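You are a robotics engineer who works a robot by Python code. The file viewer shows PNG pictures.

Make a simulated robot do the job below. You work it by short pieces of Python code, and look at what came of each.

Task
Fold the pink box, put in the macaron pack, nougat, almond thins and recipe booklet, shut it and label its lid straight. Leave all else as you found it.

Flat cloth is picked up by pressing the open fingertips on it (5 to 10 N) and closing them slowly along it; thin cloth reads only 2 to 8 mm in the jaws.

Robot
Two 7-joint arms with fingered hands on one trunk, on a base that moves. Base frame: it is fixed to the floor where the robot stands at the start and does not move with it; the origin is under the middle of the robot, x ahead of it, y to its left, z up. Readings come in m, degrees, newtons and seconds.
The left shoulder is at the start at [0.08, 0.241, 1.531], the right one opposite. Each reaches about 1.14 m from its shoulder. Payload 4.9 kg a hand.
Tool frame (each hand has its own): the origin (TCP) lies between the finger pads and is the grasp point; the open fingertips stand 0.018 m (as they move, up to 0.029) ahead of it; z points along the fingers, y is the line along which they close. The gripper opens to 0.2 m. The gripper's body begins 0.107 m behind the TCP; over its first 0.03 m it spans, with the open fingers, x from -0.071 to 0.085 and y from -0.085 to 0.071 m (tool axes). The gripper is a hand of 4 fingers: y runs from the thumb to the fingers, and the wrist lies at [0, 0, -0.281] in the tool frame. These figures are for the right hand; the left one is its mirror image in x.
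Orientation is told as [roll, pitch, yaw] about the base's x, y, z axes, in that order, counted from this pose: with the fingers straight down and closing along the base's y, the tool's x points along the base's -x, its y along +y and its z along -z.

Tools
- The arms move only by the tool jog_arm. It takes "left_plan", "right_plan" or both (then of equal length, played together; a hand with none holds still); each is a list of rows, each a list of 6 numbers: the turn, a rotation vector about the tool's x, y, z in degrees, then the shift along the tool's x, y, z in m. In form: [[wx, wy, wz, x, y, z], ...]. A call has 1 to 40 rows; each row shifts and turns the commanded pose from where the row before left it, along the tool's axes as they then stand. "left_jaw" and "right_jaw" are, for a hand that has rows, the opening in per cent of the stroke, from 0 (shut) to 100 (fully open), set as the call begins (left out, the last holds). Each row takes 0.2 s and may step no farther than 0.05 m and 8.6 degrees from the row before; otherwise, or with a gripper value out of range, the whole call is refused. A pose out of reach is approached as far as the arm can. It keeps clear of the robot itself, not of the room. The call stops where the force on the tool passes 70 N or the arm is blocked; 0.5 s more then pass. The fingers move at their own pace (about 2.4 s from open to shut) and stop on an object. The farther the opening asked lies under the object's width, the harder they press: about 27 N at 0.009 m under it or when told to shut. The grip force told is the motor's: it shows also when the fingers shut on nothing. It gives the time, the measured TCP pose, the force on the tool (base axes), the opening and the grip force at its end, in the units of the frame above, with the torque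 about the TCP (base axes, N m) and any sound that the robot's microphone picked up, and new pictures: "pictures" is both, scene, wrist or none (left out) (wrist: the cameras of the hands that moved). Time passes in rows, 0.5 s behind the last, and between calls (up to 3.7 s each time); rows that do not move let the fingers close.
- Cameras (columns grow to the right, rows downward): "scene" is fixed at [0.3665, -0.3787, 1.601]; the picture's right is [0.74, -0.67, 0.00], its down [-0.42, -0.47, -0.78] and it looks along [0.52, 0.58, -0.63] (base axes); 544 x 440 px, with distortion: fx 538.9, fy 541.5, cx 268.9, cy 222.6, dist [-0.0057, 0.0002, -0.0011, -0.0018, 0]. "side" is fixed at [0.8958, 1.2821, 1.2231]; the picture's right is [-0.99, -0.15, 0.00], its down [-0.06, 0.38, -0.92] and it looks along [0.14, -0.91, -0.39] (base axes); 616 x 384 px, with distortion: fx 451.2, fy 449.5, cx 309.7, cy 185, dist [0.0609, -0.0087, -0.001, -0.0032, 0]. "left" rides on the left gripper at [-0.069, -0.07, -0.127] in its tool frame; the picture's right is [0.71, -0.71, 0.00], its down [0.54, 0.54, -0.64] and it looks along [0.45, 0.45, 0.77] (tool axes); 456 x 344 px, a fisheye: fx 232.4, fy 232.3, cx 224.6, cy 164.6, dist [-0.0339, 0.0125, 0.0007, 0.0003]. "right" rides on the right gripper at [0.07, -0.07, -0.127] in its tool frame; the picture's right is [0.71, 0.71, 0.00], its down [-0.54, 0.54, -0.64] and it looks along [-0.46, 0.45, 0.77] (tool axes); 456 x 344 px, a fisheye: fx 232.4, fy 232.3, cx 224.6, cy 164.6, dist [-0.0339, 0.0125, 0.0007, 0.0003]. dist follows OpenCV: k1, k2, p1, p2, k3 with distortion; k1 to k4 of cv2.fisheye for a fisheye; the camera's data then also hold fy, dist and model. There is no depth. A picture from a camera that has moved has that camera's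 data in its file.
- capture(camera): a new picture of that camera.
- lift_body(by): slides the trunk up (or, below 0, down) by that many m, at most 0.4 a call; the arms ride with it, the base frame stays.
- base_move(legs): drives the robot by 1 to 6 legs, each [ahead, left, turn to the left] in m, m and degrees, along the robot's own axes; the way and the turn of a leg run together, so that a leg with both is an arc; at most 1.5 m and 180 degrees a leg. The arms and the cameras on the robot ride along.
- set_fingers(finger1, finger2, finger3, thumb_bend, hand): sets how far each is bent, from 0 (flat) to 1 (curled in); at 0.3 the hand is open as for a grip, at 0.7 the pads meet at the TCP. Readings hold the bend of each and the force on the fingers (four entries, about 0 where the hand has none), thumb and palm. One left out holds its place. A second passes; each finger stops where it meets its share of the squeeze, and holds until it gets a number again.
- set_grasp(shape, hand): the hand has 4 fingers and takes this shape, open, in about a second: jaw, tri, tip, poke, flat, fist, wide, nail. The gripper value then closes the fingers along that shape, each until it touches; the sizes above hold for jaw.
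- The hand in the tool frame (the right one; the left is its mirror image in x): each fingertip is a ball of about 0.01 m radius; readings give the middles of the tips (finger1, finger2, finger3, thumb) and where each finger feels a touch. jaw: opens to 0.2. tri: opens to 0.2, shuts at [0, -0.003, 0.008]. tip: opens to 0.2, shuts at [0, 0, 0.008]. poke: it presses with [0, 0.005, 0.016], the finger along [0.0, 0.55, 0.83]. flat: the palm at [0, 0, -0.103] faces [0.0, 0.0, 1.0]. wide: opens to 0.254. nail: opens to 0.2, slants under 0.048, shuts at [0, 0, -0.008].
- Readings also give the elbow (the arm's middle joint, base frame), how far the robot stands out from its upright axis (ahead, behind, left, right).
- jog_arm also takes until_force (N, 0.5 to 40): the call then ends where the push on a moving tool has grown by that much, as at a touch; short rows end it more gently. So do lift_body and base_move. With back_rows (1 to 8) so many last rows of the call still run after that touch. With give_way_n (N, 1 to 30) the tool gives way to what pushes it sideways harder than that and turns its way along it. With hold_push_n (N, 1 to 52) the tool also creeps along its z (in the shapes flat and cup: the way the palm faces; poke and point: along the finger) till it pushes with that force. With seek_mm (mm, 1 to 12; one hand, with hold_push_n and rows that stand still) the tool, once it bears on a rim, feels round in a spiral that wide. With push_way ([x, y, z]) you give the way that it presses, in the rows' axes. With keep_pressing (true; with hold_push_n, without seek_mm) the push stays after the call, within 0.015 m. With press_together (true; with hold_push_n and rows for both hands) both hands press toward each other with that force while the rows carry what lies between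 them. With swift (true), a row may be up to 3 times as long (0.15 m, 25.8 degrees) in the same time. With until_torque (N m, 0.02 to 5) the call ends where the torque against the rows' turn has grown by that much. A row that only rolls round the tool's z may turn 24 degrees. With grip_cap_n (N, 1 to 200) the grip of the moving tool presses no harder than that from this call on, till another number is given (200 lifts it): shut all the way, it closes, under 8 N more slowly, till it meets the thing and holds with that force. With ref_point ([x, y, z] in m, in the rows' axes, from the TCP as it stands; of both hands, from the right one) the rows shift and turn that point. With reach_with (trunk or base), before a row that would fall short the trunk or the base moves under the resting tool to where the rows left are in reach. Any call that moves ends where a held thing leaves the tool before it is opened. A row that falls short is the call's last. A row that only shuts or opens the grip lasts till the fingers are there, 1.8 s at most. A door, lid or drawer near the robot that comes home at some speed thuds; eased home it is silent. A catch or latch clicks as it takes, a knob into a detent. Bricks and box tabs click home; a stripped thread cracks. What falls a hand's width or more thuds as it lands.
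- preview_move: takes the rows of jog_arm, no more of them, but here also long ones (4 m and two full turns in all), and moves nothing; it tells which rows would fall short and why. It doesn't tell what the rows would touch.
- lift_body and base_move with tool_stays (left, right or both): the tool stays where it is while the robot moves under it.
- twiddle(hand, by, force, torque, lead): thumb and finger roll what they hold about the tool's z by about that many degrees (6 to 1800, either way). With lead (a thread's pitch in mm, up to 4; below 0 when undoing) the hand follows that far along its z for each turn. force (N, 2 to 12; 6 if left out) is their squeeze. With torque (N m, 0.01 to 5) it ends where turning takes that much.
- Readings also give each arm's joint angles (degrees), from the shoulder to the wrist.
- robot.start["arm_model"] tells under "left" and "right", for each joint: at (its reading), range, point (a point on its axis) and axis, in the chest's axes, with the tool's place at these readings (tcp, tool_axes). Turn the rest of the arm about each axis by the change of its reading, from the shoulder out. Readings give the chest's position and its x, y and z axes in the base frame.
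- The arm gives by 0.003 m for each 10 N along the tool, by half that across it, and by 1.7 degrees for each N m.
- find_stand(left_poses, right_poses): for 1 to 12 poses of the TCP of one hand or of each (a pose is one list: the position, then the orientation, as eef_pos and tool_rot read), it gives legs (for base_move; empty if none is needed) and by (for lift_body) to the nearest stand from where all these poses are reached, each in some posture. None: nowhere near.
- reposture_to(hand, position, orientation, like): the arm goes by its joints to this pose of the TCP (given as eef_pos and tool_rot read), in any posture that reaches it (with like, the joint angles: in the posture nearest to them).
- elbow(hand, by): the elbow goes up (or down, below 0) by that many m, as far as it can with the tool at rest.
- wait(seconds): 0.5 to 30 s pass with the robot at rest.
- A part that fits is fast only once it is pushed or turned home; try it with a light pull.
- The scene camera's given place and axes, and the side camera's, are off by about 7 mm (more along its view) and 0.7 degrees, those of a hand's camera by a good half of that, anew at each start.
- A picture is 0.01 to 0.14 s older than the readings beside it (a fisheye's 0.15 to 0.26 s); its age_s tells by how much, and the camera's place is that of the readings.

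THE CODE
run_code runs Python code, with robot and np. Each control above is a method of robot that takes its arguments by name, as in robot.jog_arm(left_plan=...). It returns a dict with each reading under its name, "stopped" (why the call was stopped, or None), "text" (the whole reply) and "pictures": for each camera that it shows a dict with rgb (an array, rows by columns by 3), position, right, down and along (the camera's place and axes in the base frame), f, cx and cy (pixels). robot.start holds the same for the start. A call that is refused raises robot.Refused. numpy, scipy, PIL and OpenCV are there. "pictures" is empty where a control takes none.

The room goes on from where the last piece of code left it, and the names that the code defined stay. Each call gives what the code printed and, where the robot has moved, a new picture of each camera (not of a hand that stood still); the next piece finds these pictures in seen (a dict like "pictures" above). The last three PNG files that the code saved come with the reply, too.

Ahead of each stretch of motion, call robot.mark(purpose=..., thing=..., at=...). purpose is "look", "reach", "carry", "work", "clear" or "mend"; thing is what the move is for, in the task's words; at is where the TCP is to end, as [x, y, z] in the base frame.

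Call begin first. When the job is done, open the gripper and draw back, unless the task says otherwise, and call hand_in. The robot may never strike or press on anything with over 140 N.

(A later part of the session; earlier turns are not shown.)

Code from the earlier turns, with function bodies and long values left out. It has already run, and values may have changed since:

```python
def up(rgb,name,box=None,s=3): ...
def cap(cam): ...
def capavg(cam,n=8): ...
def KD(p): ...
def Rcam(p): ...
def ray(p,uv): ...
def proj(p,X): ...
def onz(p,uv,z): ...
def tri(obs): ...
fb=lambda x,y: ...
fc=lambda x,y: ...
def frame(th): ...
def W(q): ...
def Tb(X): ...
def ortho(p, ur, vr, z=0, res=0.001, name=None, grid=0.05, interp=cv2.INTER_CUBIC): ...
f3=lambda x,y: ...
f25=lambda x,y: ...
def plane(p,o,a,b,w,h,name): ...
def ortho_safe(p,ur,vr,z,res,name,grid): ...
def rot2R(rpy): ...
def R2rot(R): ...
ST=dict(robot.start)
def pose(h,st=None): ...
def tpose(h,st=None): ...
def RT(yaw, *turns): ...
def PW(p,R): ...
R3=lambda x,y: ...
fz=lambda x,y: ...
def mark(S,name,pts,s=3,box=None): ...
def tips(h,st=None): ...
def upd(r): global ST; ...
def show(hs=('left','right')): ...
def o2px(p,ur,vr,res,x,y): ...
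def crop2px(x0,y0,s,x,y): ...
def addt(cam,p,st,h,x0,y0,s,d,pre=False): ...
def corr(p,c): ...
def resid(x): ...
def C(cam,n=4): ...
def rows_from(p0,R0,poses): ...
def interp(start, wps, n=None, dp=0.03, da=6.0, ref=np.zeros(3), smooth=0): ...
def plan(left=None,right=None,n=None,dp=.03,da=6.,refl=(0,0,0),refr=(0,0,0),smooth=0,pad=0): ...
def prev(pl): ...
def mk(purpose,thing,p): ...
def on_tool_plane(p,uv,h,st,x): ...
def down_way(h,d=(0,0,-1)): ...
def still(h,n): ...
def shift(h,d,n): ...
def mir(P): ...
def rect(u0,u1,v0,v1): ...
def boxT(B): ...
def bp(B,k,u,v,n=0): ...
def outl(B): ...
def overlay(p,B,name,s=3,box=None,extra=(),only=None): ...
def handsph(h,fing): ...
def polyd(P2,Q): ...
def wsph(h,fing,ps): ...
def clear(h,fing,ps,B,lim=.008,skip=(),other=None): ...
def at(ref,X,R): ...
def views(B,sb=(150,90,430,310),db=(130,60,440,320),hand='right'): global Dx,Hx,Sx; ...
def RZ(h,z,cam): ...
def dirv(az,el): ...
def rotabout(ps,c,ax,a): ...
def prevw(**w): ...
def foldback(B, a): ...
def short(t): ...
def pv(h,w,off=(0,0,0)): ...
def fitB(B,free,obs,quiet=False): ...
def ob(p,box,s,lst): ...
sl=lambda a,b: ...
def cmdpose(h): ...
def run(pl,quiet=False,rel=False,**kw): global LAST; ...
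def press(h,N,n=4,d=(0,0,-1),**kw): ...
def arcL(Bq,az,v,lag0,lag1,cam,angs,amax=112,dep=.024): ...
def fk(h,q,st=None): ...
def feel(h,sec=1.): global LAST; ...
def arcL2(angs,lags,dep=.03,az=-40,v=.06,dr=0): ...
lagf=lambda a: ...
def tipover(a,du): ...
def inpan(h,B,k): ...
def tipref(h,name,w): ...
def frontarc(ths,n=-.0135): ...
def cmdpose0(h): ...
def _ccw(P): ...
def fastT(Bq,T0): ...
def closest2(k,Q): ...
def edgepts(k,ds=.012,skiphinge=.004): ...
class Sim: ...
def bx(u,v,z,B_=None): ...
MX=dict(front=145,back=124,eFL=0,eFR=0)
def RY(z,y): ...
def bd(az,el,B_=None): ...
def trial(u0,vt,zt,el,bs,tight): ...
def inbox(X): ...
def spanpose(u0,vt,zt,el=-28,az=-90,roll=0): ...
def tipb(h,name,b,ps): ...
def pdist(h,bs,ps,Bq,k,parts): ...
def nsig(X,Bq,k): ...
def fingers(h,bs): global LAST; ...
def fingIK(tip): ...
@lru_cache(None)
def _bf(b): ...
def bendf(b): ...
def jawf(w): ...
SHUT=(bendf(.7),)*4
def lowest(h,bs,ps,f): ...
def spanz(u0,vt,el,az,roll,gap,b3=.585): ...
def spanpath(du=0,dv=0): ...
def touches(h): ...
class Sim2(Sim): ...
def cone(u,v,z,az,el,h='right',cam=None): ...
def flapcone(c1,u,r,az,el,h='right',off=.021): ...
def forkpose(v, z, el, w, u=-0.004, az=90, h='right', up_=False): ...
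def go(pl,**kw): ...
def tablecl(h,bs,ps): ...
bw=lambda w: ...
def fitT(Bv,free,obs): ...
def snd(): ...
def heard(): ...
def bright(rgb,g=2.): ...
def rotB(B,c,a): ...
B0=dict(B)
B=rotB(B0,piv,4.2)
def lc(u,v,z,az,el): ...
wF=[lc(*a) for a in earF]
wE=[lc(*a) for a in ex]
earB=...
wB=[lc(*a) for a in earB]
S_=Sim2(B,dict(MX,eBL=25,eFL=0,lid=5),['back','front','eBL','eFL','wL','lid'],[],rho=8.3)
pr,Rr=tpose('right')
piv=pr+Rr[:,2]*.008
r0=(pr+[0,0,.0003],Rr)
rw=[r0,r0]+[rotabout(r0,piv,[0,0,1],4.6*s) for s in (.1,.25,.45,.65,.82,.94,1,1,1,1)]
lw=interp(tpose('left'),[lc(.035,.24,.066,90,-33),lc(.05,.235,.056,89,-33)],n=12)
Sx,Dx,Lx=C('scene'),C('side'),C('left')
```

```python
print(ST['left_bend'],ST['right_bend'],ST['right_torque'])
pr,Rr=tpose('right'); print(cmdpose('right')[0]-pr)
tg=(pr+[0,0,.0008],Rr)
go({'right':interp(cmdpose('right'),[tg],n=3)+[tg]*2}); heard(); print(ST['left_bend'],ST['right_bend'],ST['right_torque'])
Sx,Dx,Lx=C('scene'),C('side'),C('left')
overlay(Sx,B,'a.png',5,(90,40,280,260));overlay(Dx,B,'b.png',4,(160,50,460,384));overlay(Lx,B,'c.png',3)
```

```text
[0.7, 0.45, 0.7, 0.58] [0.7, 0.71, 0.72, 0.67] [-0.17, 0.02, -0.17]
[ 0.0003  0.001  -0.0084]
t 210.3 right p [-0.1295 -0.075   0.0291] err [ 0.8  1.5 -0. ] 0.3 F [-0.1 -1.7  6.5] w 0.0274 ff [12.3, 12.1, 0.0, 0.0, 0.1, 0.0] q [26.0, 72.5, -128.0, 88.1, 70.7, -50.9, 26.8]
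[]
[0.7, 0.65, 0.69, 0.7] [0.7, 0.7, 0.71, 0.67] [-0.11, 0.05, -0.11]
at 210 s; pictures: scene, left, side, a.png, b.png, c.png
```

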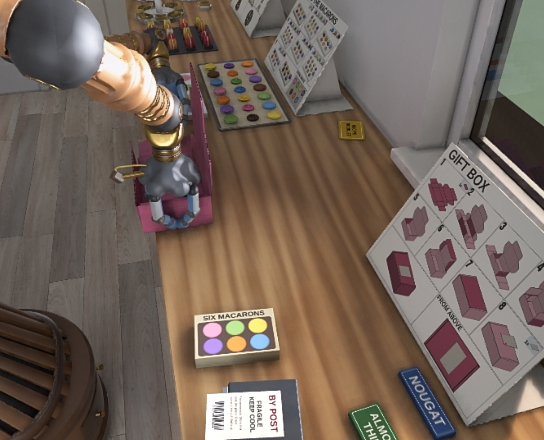

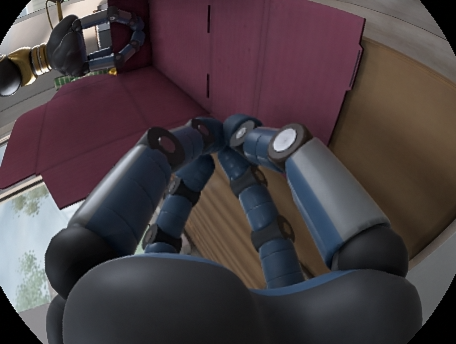

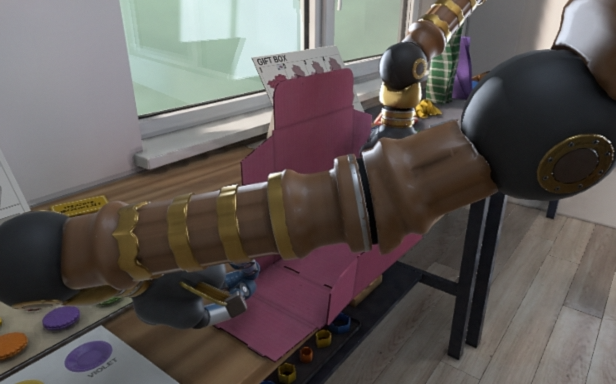

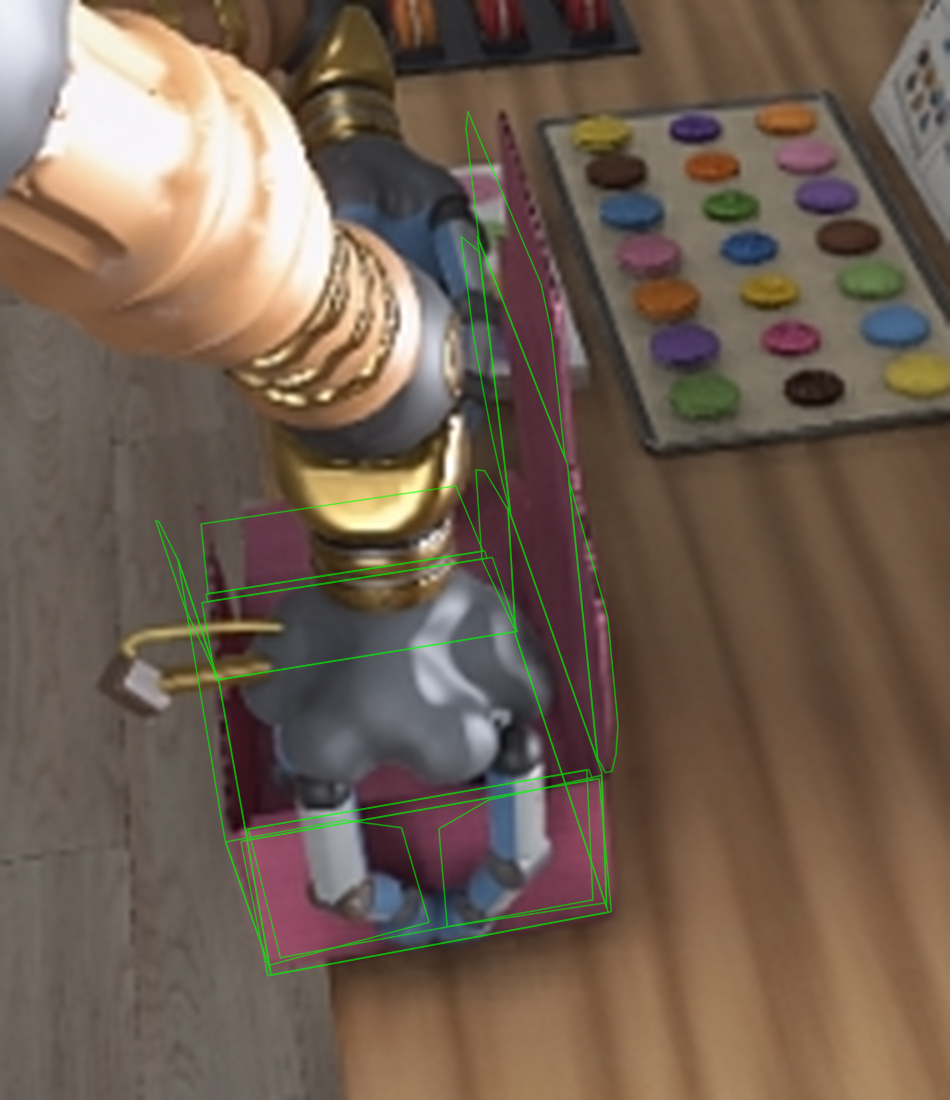

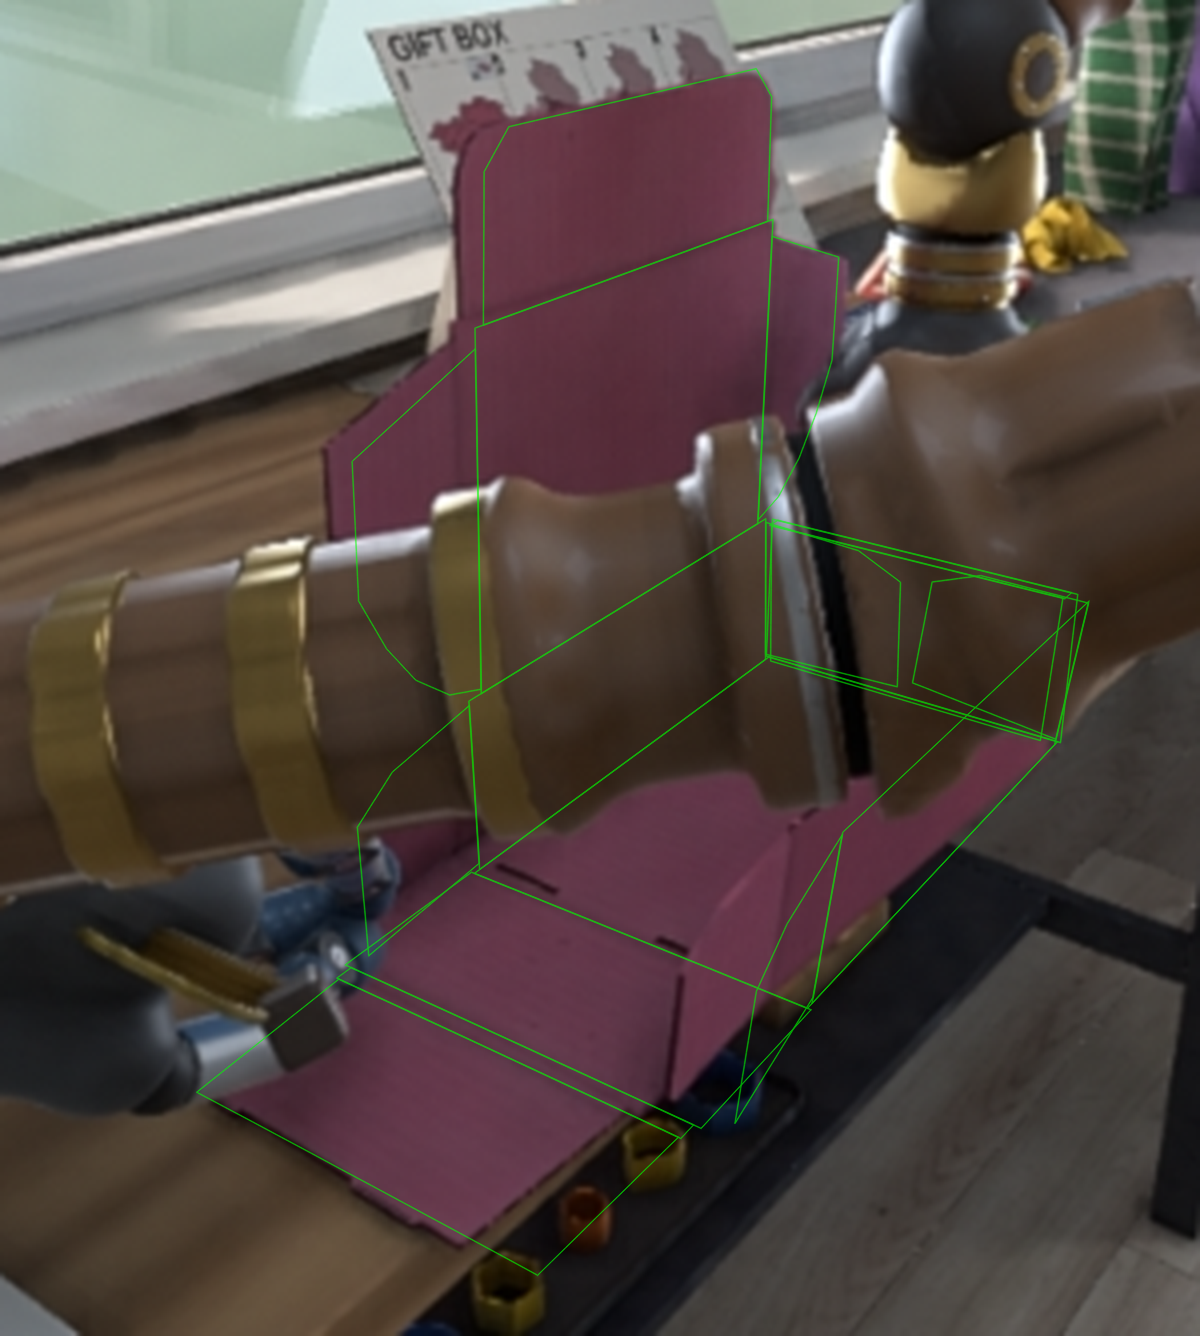

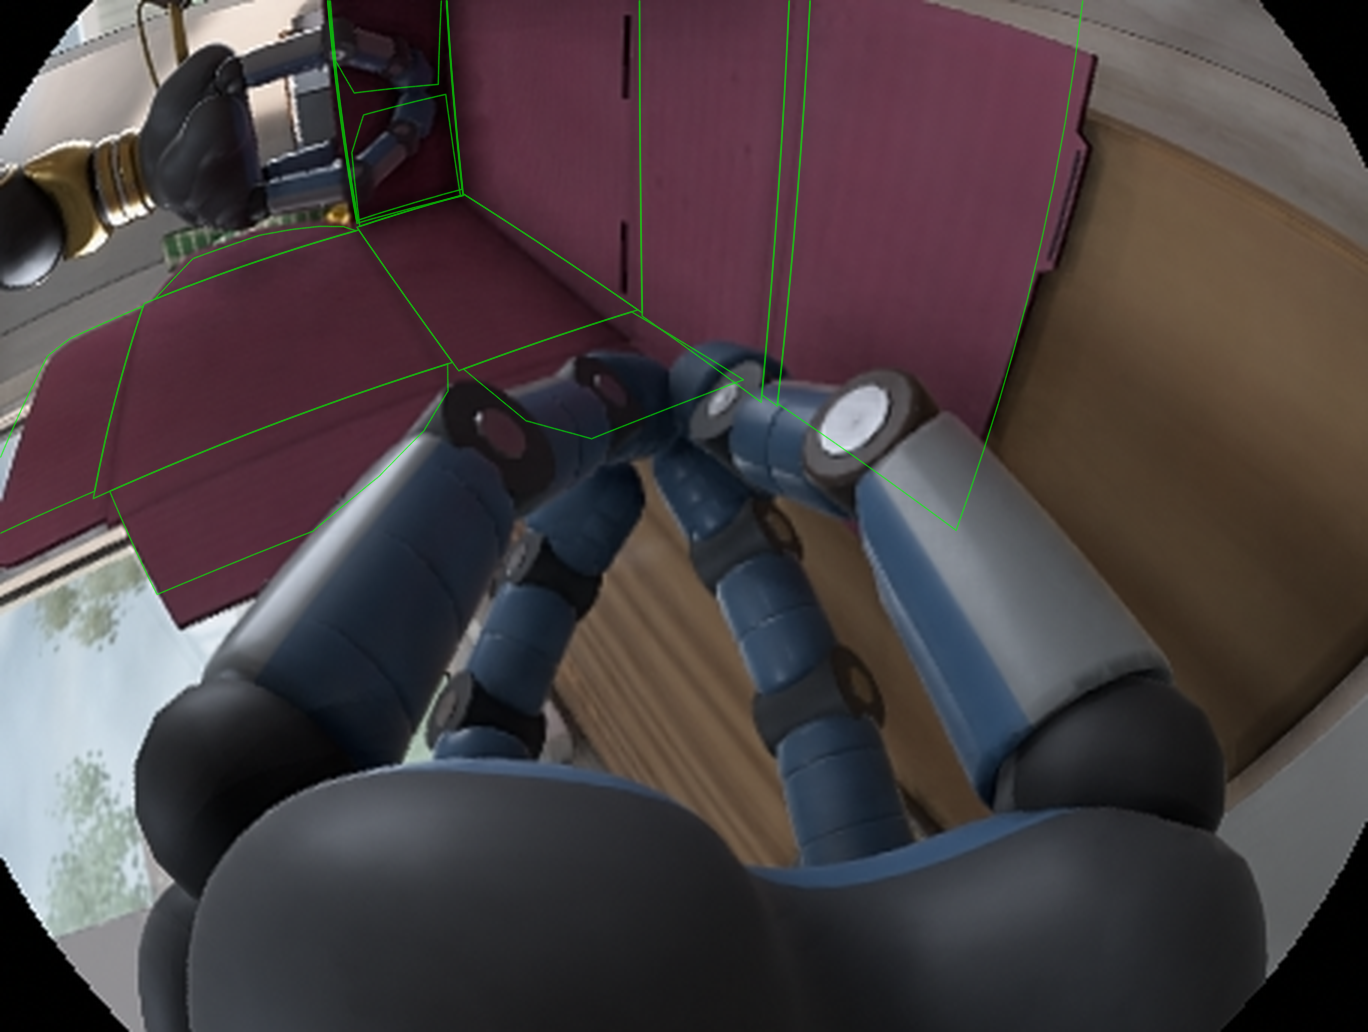

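```python
pr,Rr=tpose('right'); piv=pr+Rr[:,2]*.008
r0=(pr+[0,0,.002],Rr); rw=[r0]+[rotabout(r0,piv,[0,0,1],3.6*s) for s in (.15,.4,.65,.85,1,1)]
go({'right':rw},rel=True); heard(); print(ST['left_bend'],ST['right_bend'],ST['right_torque'])
Sx,Dx,Lx=C('scene'),C('side'),C('left')
overlay(Sx,B,'a.png',5,(90,40,280,260));overlay(Dx,B,'b.png',4,(160,50,460,384));overlay(Lx,B,'c.png',3)
```

```text
t 212.2 right p [-0.1317 -0.0761  0.0296] err [-2.3 -1.1 -1.5] 0.4 F [-0.7  0.4  5. ] w 0.0276 ff [12.1, 11.7, 0.0, 0.1, 0.1, 0.1] q [25.8, 72.7, -128.3, 88.4, 70.5, -50.6, 23.9]
[]
[0.7, 0.67, 0.7, 0.7] [0.7, 0.7, 0.71, 0.67] [-0.11, 0.04, -0.08]
at 213 s; pictures: scene, right, side, a.png, b.png, c.png
```

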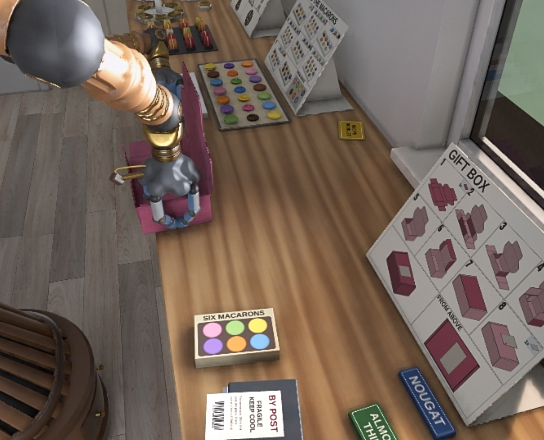

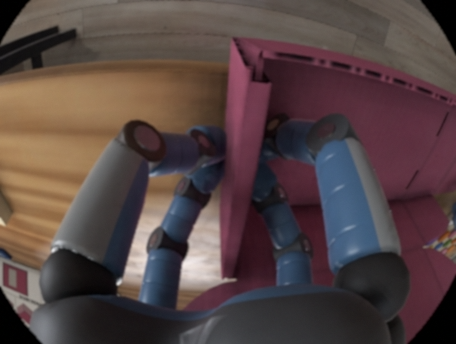

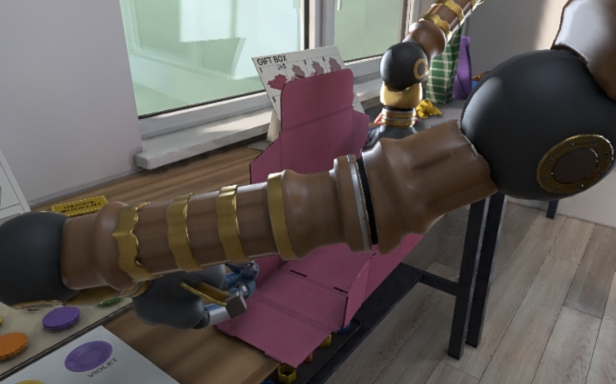

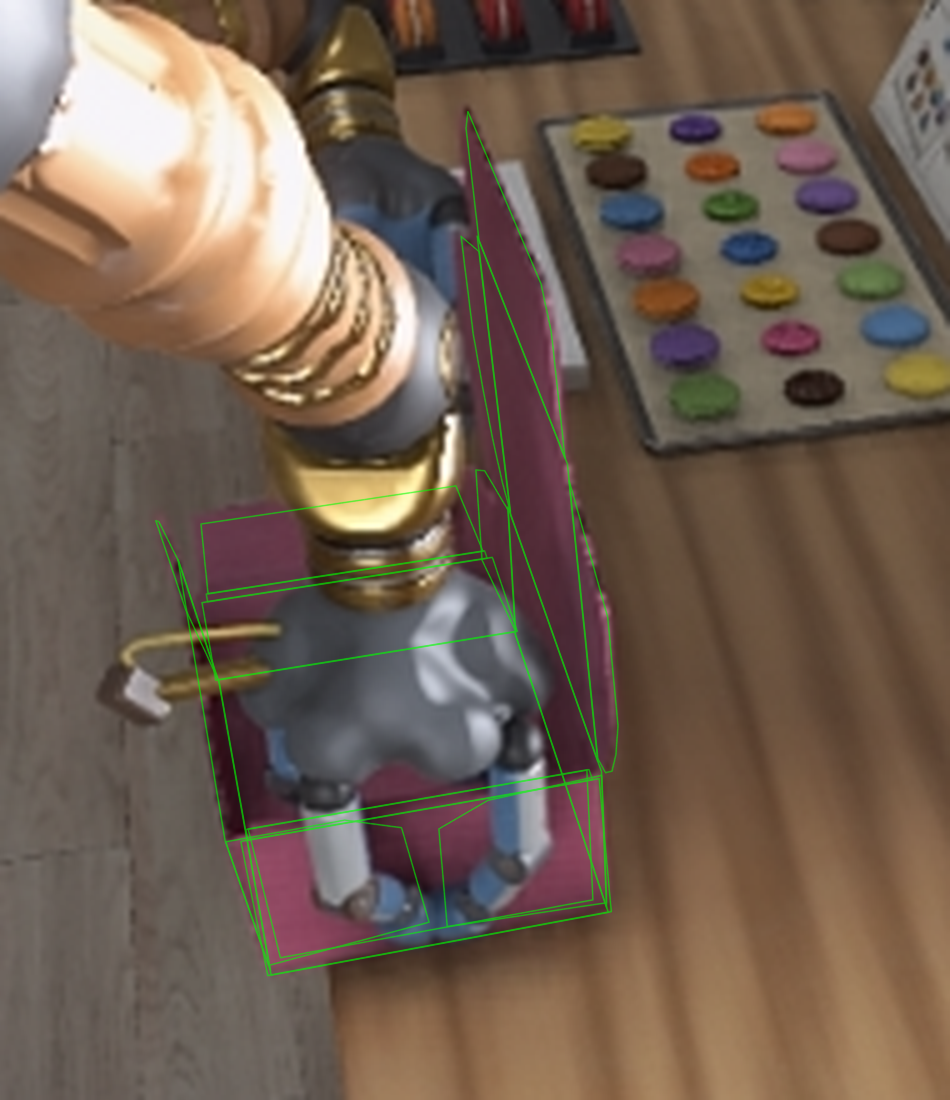

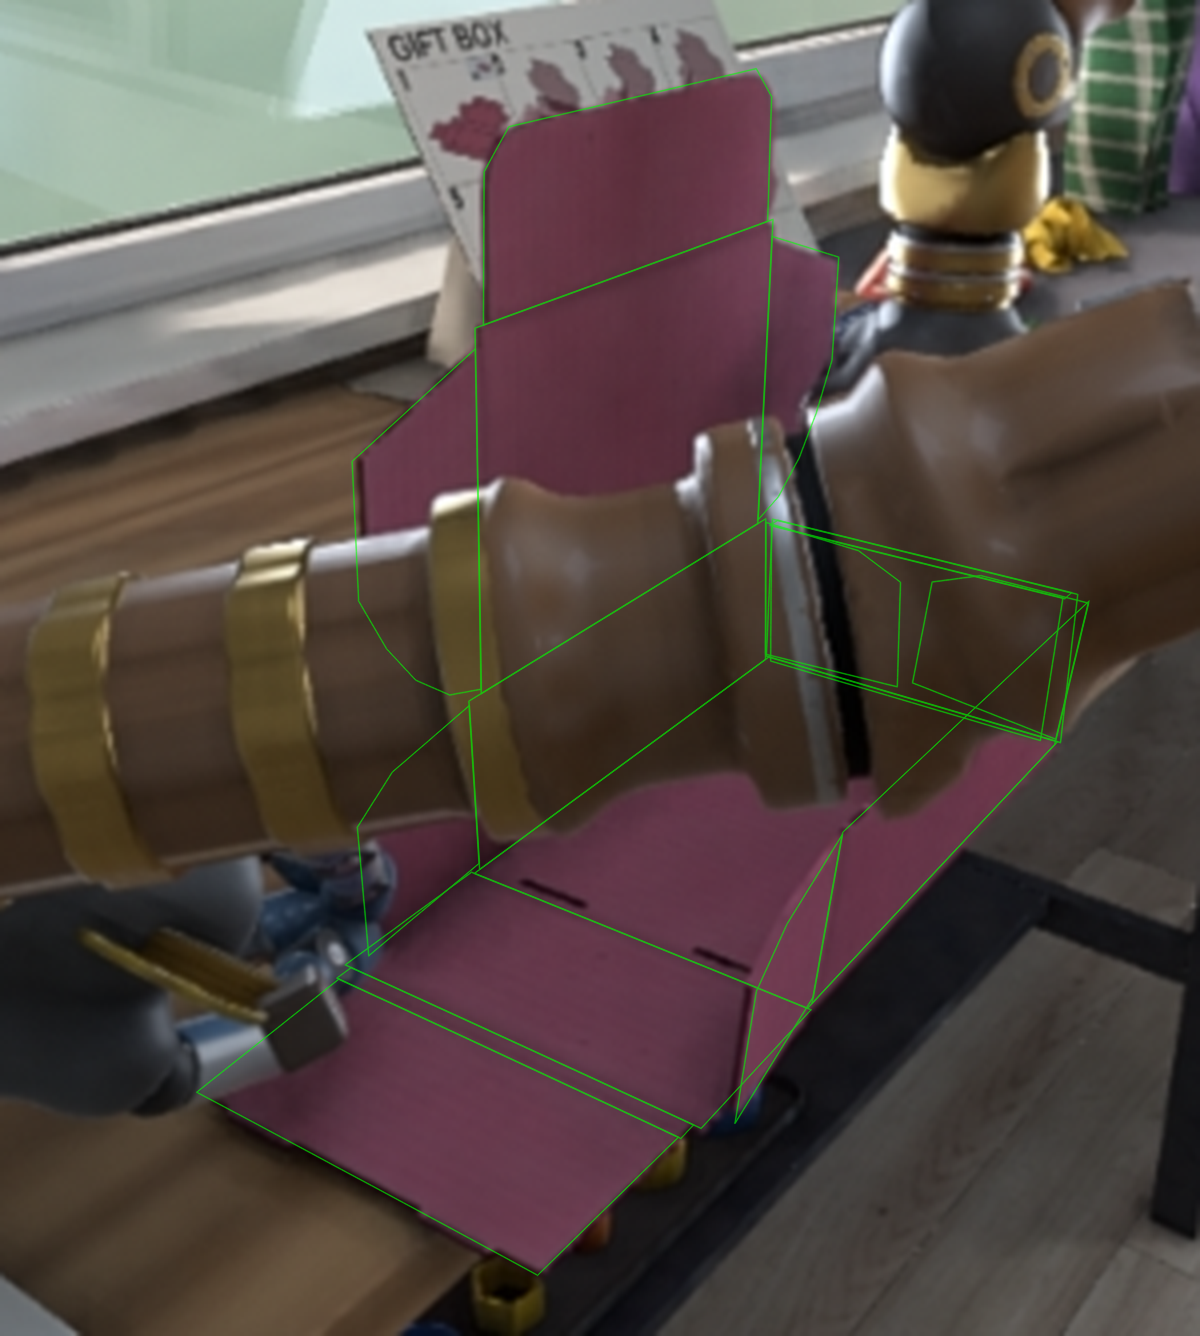

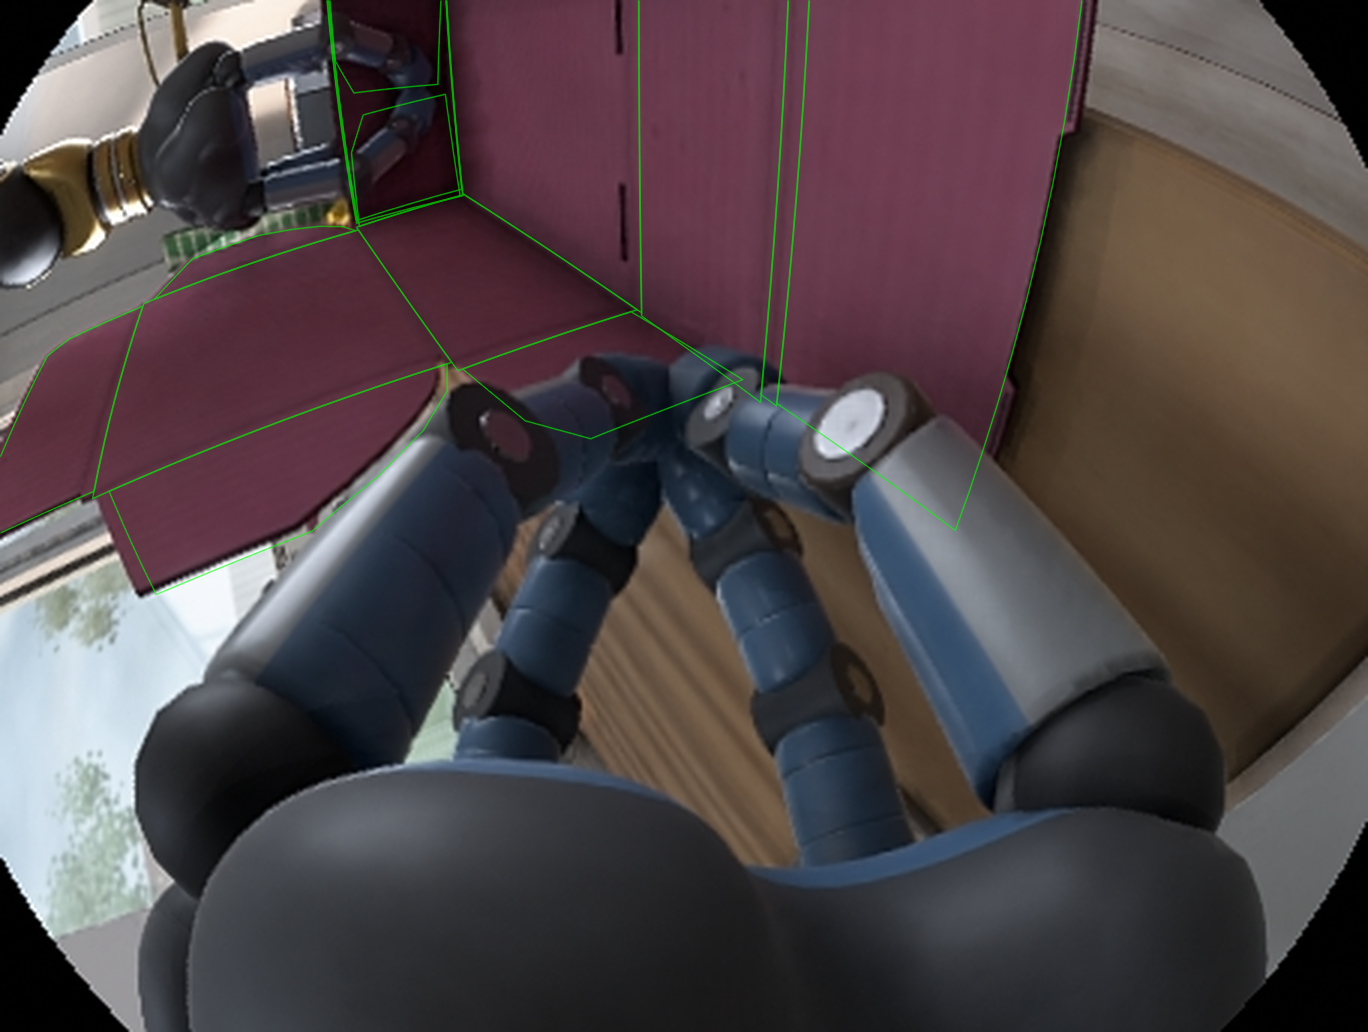

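```python
mk('work','pink box',tpose('right')[0])
press('right',34,5)
mk('work','pink box',wB[-1][0])
pl=plan(left=wB[1:],dp=.018,da=5,smooth=0); print(len(pl['left']))
go(pl,rel=True); heard(); print(ST['right_force'],ST['right_torque'])
B.update(eBL=139)
Sx,Dx,Lx=C('scene'),C('side'),C('left')
overlay(Sx,B,'a.png',5,(90,40,280,260));overlay(Dx,B,'b.png',4,(160,50,460,384));overlay(Lx,B,'c.png',3)
```

```text
t 214.9 right p [-0.1297 -0.0746  0.0274] err [ 2.   1.5 -2.2] 0.5 F [-3.  -3.1 31.6] w 0.0281 ff [15.2, 14.5, 0.0, 0.0, 0.1, 0.0] q [25.7, 72.2, -128.0, 87.3, 71.2, -50.6, 22.5]
15
t 218.5 left p [-0.1082  0.1402  0.0475] err [-0.8 -2.9  0.3] 0.3 F [-0.7  0.8  0. ] w 0.0 ff [0.0, 1.1, 0.1, 0.0, 0.0, 0.0] q [-14.9, 12.9, 38.5, 70.9, 47.8, -98.2, -63.0]
[]
[-4.2, -0.6, 32.7] [-0.01, -0.07, -0.14]
at 220 s; pictures: scene, right, left, side, a.png, b.png, c.png
```

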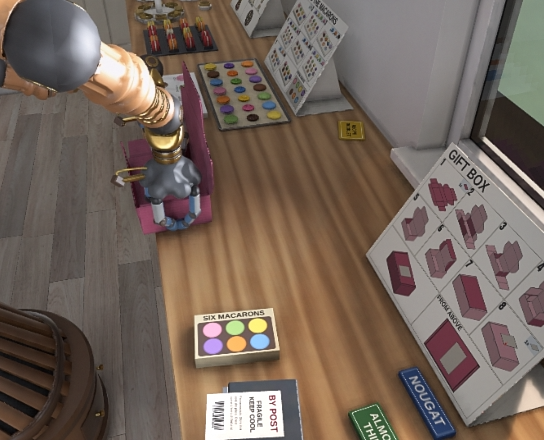

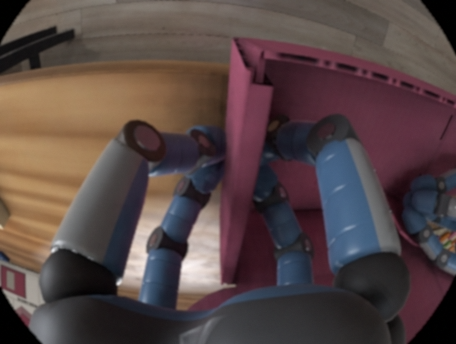

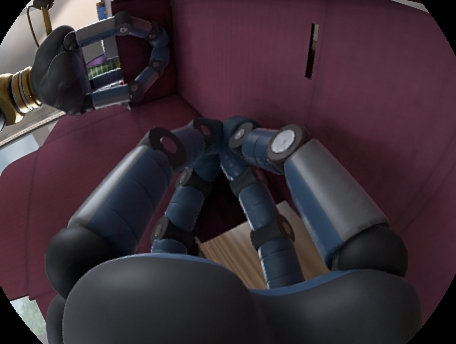

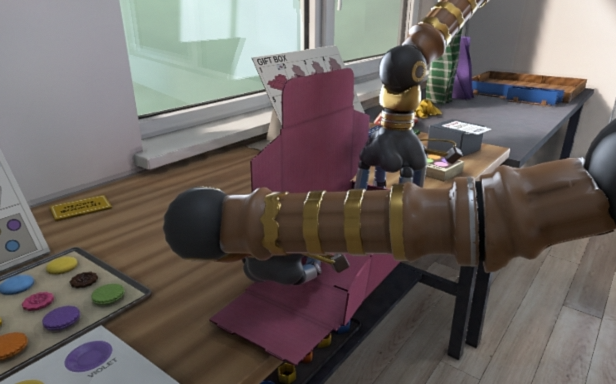

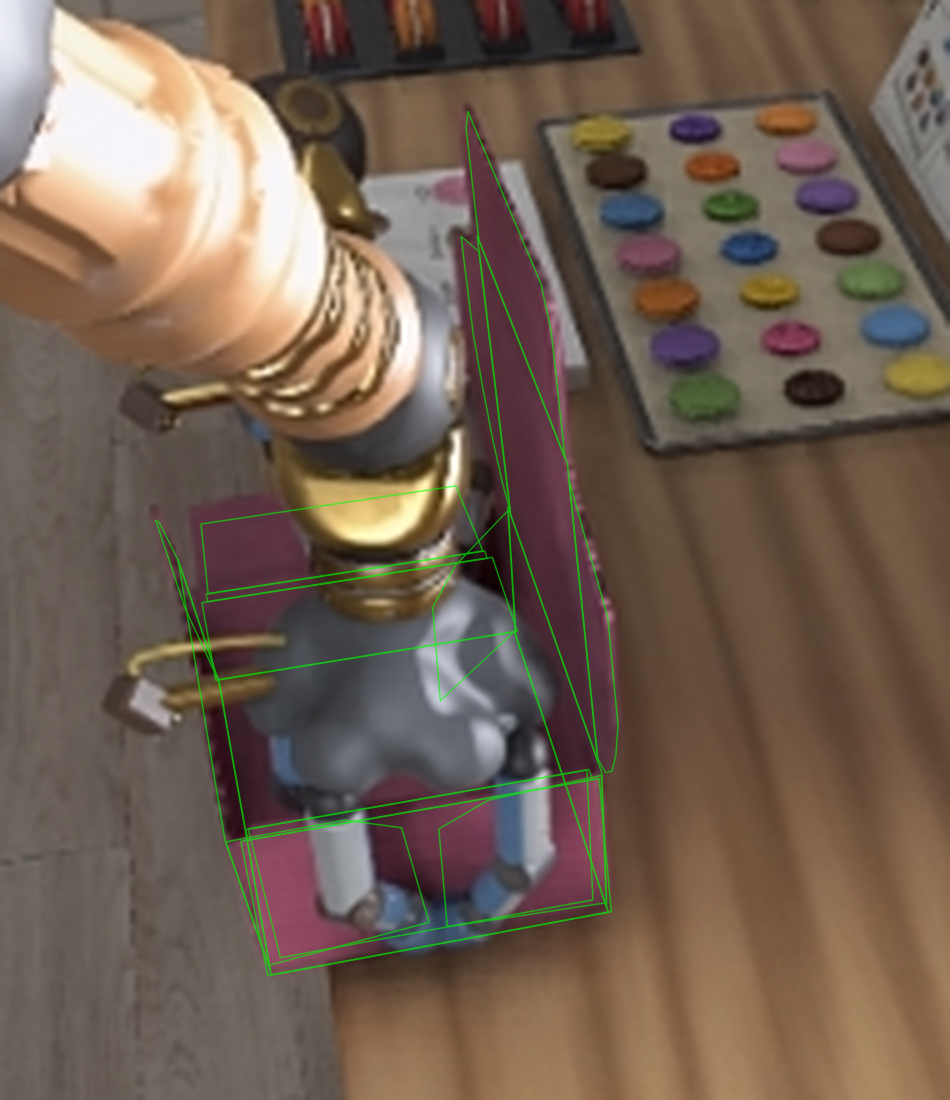

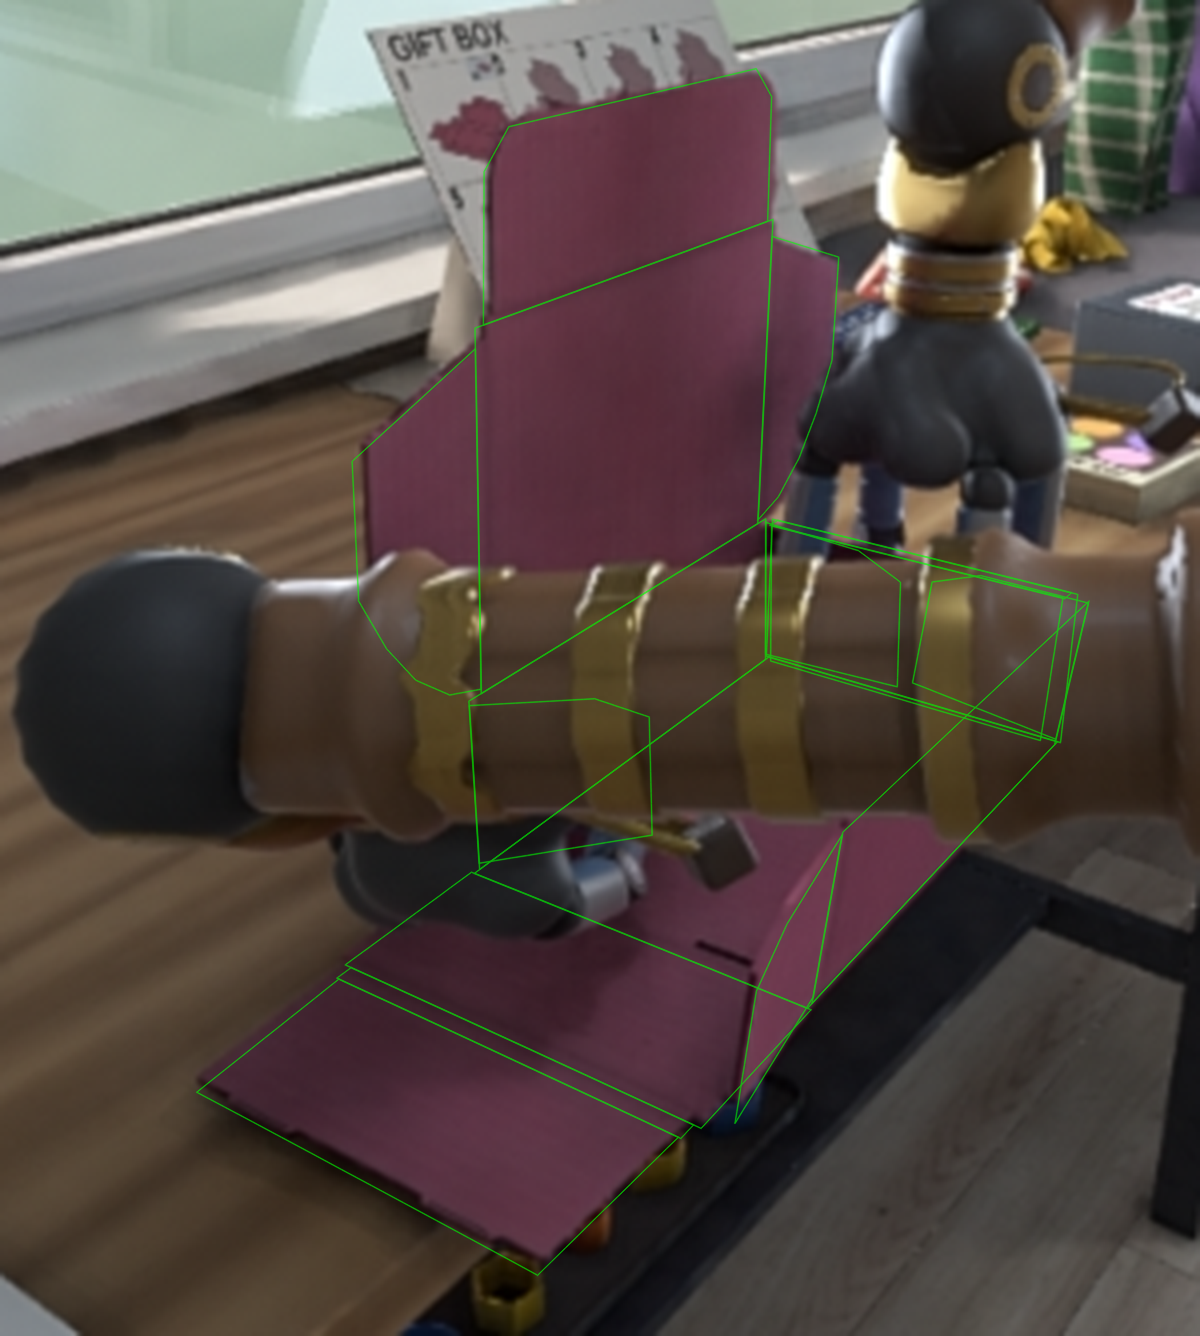

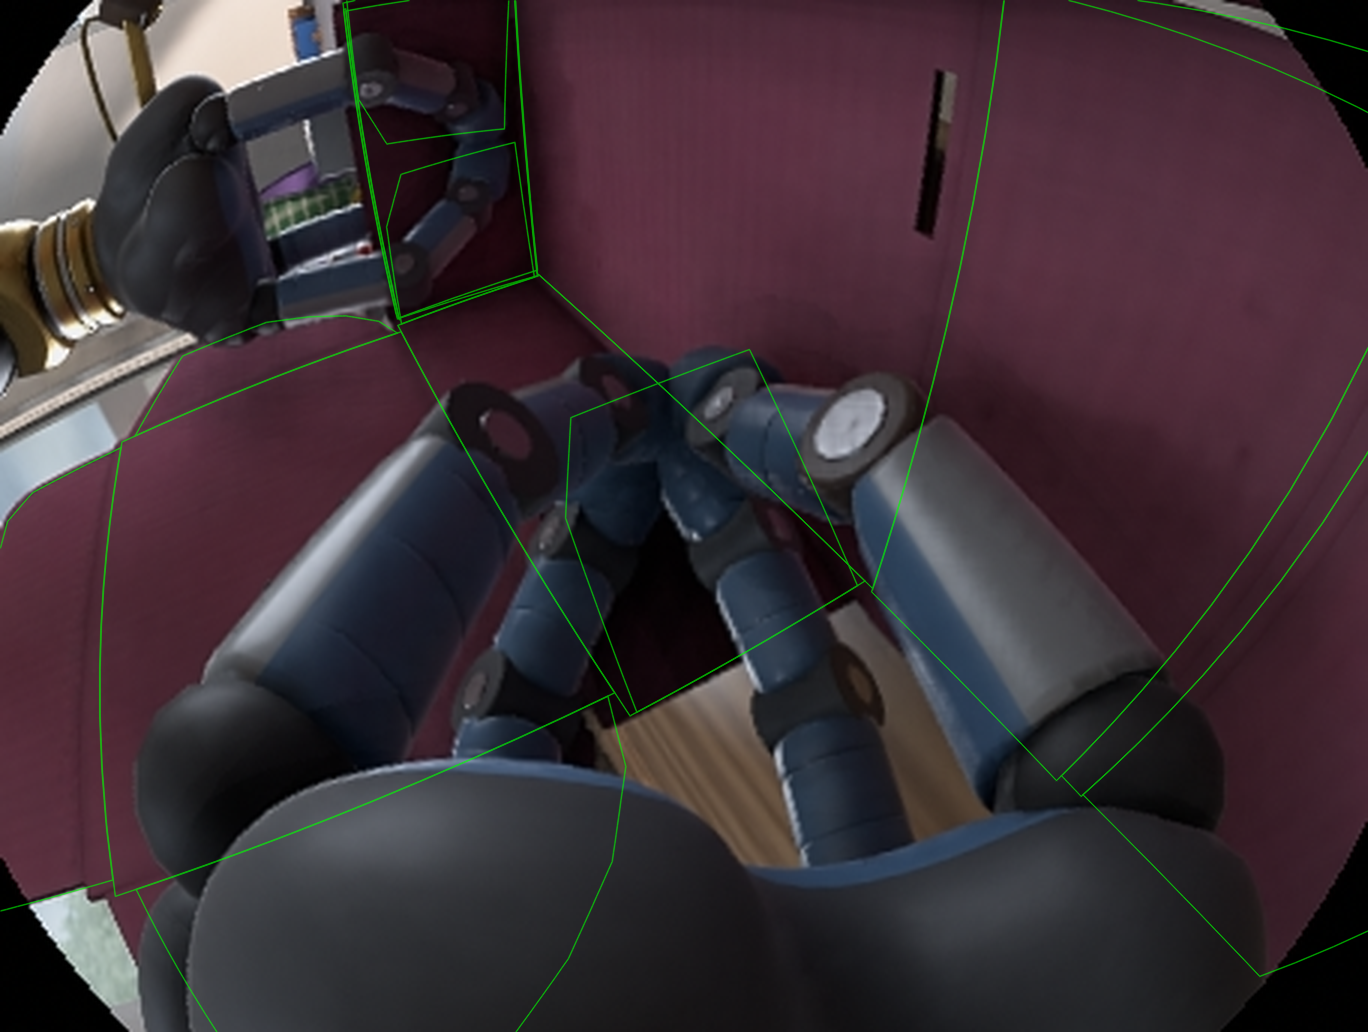

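```python
earF=[(.012,.12,.048,87,-35),(-.012,.18,.047,86,-34),(-.06,.224,.042,82,-32),(-.112,.226,.037,76,-30),(-.13,.19,.033,74,-30),(-.095,.178,.033,74,-30),(-.065,.178,.034,75,-31),(-.04,.163,.037,77,-33),(-.027,.135,.041,79,-36),(-.025,.107,.044,80,-39),(-.027,.094,.045,80,-40)]
wF=[lc(*a) for a in earF]
S_=Sim2(dict(B,eBL=72),dict(MX,eBL=139,eFL=0,lid=5),['front','eFL'],[],rho=8.3); S_.lo={'back':84,'front':83}; S_.lim.update(back=91,front=91)
S_.go([{'left':([.7]*4,ps)} for ps in wF[3:]])
assert 130<S_.mx['eFL']<142
mk('work','pink box',wF[-1][0])
pl=plan(left=wF,dp=.02,da=5); print(len(pl['left']))
go(pl,rel=True); heard(); print(ST['right_force'],ST['right_torque'])
B.update(eBL=73,eFL=138)
Sx,Dx,Lx=C('scene'),C('side'),C('left')
overlay(Sx,B,'a.png',5,(90,40,280,260));overlay(Dx,B,'b.png',4,(160,50,460,384));overlay(Lx,B,'c.png',3)
```

```text
0 front=83 eFL=-0 |  | F [0. 0. 0.]
1 front=83 eFL=-0 |  | F [0. 0. 0.]
2 front=89 eFL=9 | Lf21>eFL:0.4 Lf22>eFL:0.4 | F [-0.7  0.4 -0.1]
3 front=91 eFL=32 | Lf22>eFL:1.2 | F [-1.3  0.2 -0. ]
4 front=89 eFL=61 | Lf22>eFL:1.2 | F [-1.   0.8 -0. ]
5 front=84 eFL=93 | Lf12>eFL:1.5 | F [-0.6  1.5  0.1]
6 front=83 eFL=124 | Lf11>eFL:0.9 Lf12>eFL:0.9 | F [ 0.3  1.8 -0.1]
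7 front=83 eFL=139 | Lf11>eFL:1.8 | F [0.8 1.8 0. ]
22
t 224.6 left p [-0.1608  0.1495  0.0501] err [ 2.4  2.7 -0. ] 0.2 F [-0.3 -0.3  0.6] w 0.0 ff [0.9, 0.0, 0.1, 0.0, 0.0, 0.0] q [-16.7, -0.4, 31.1, 89.1, 50.1, -90.7, -53.7]
[]
[-2.6, -0.9, 33.0] [0.01, -0.02, -0.1]
at 226 s; pictures: scene, left, side, a.png, b.png, c.png
```

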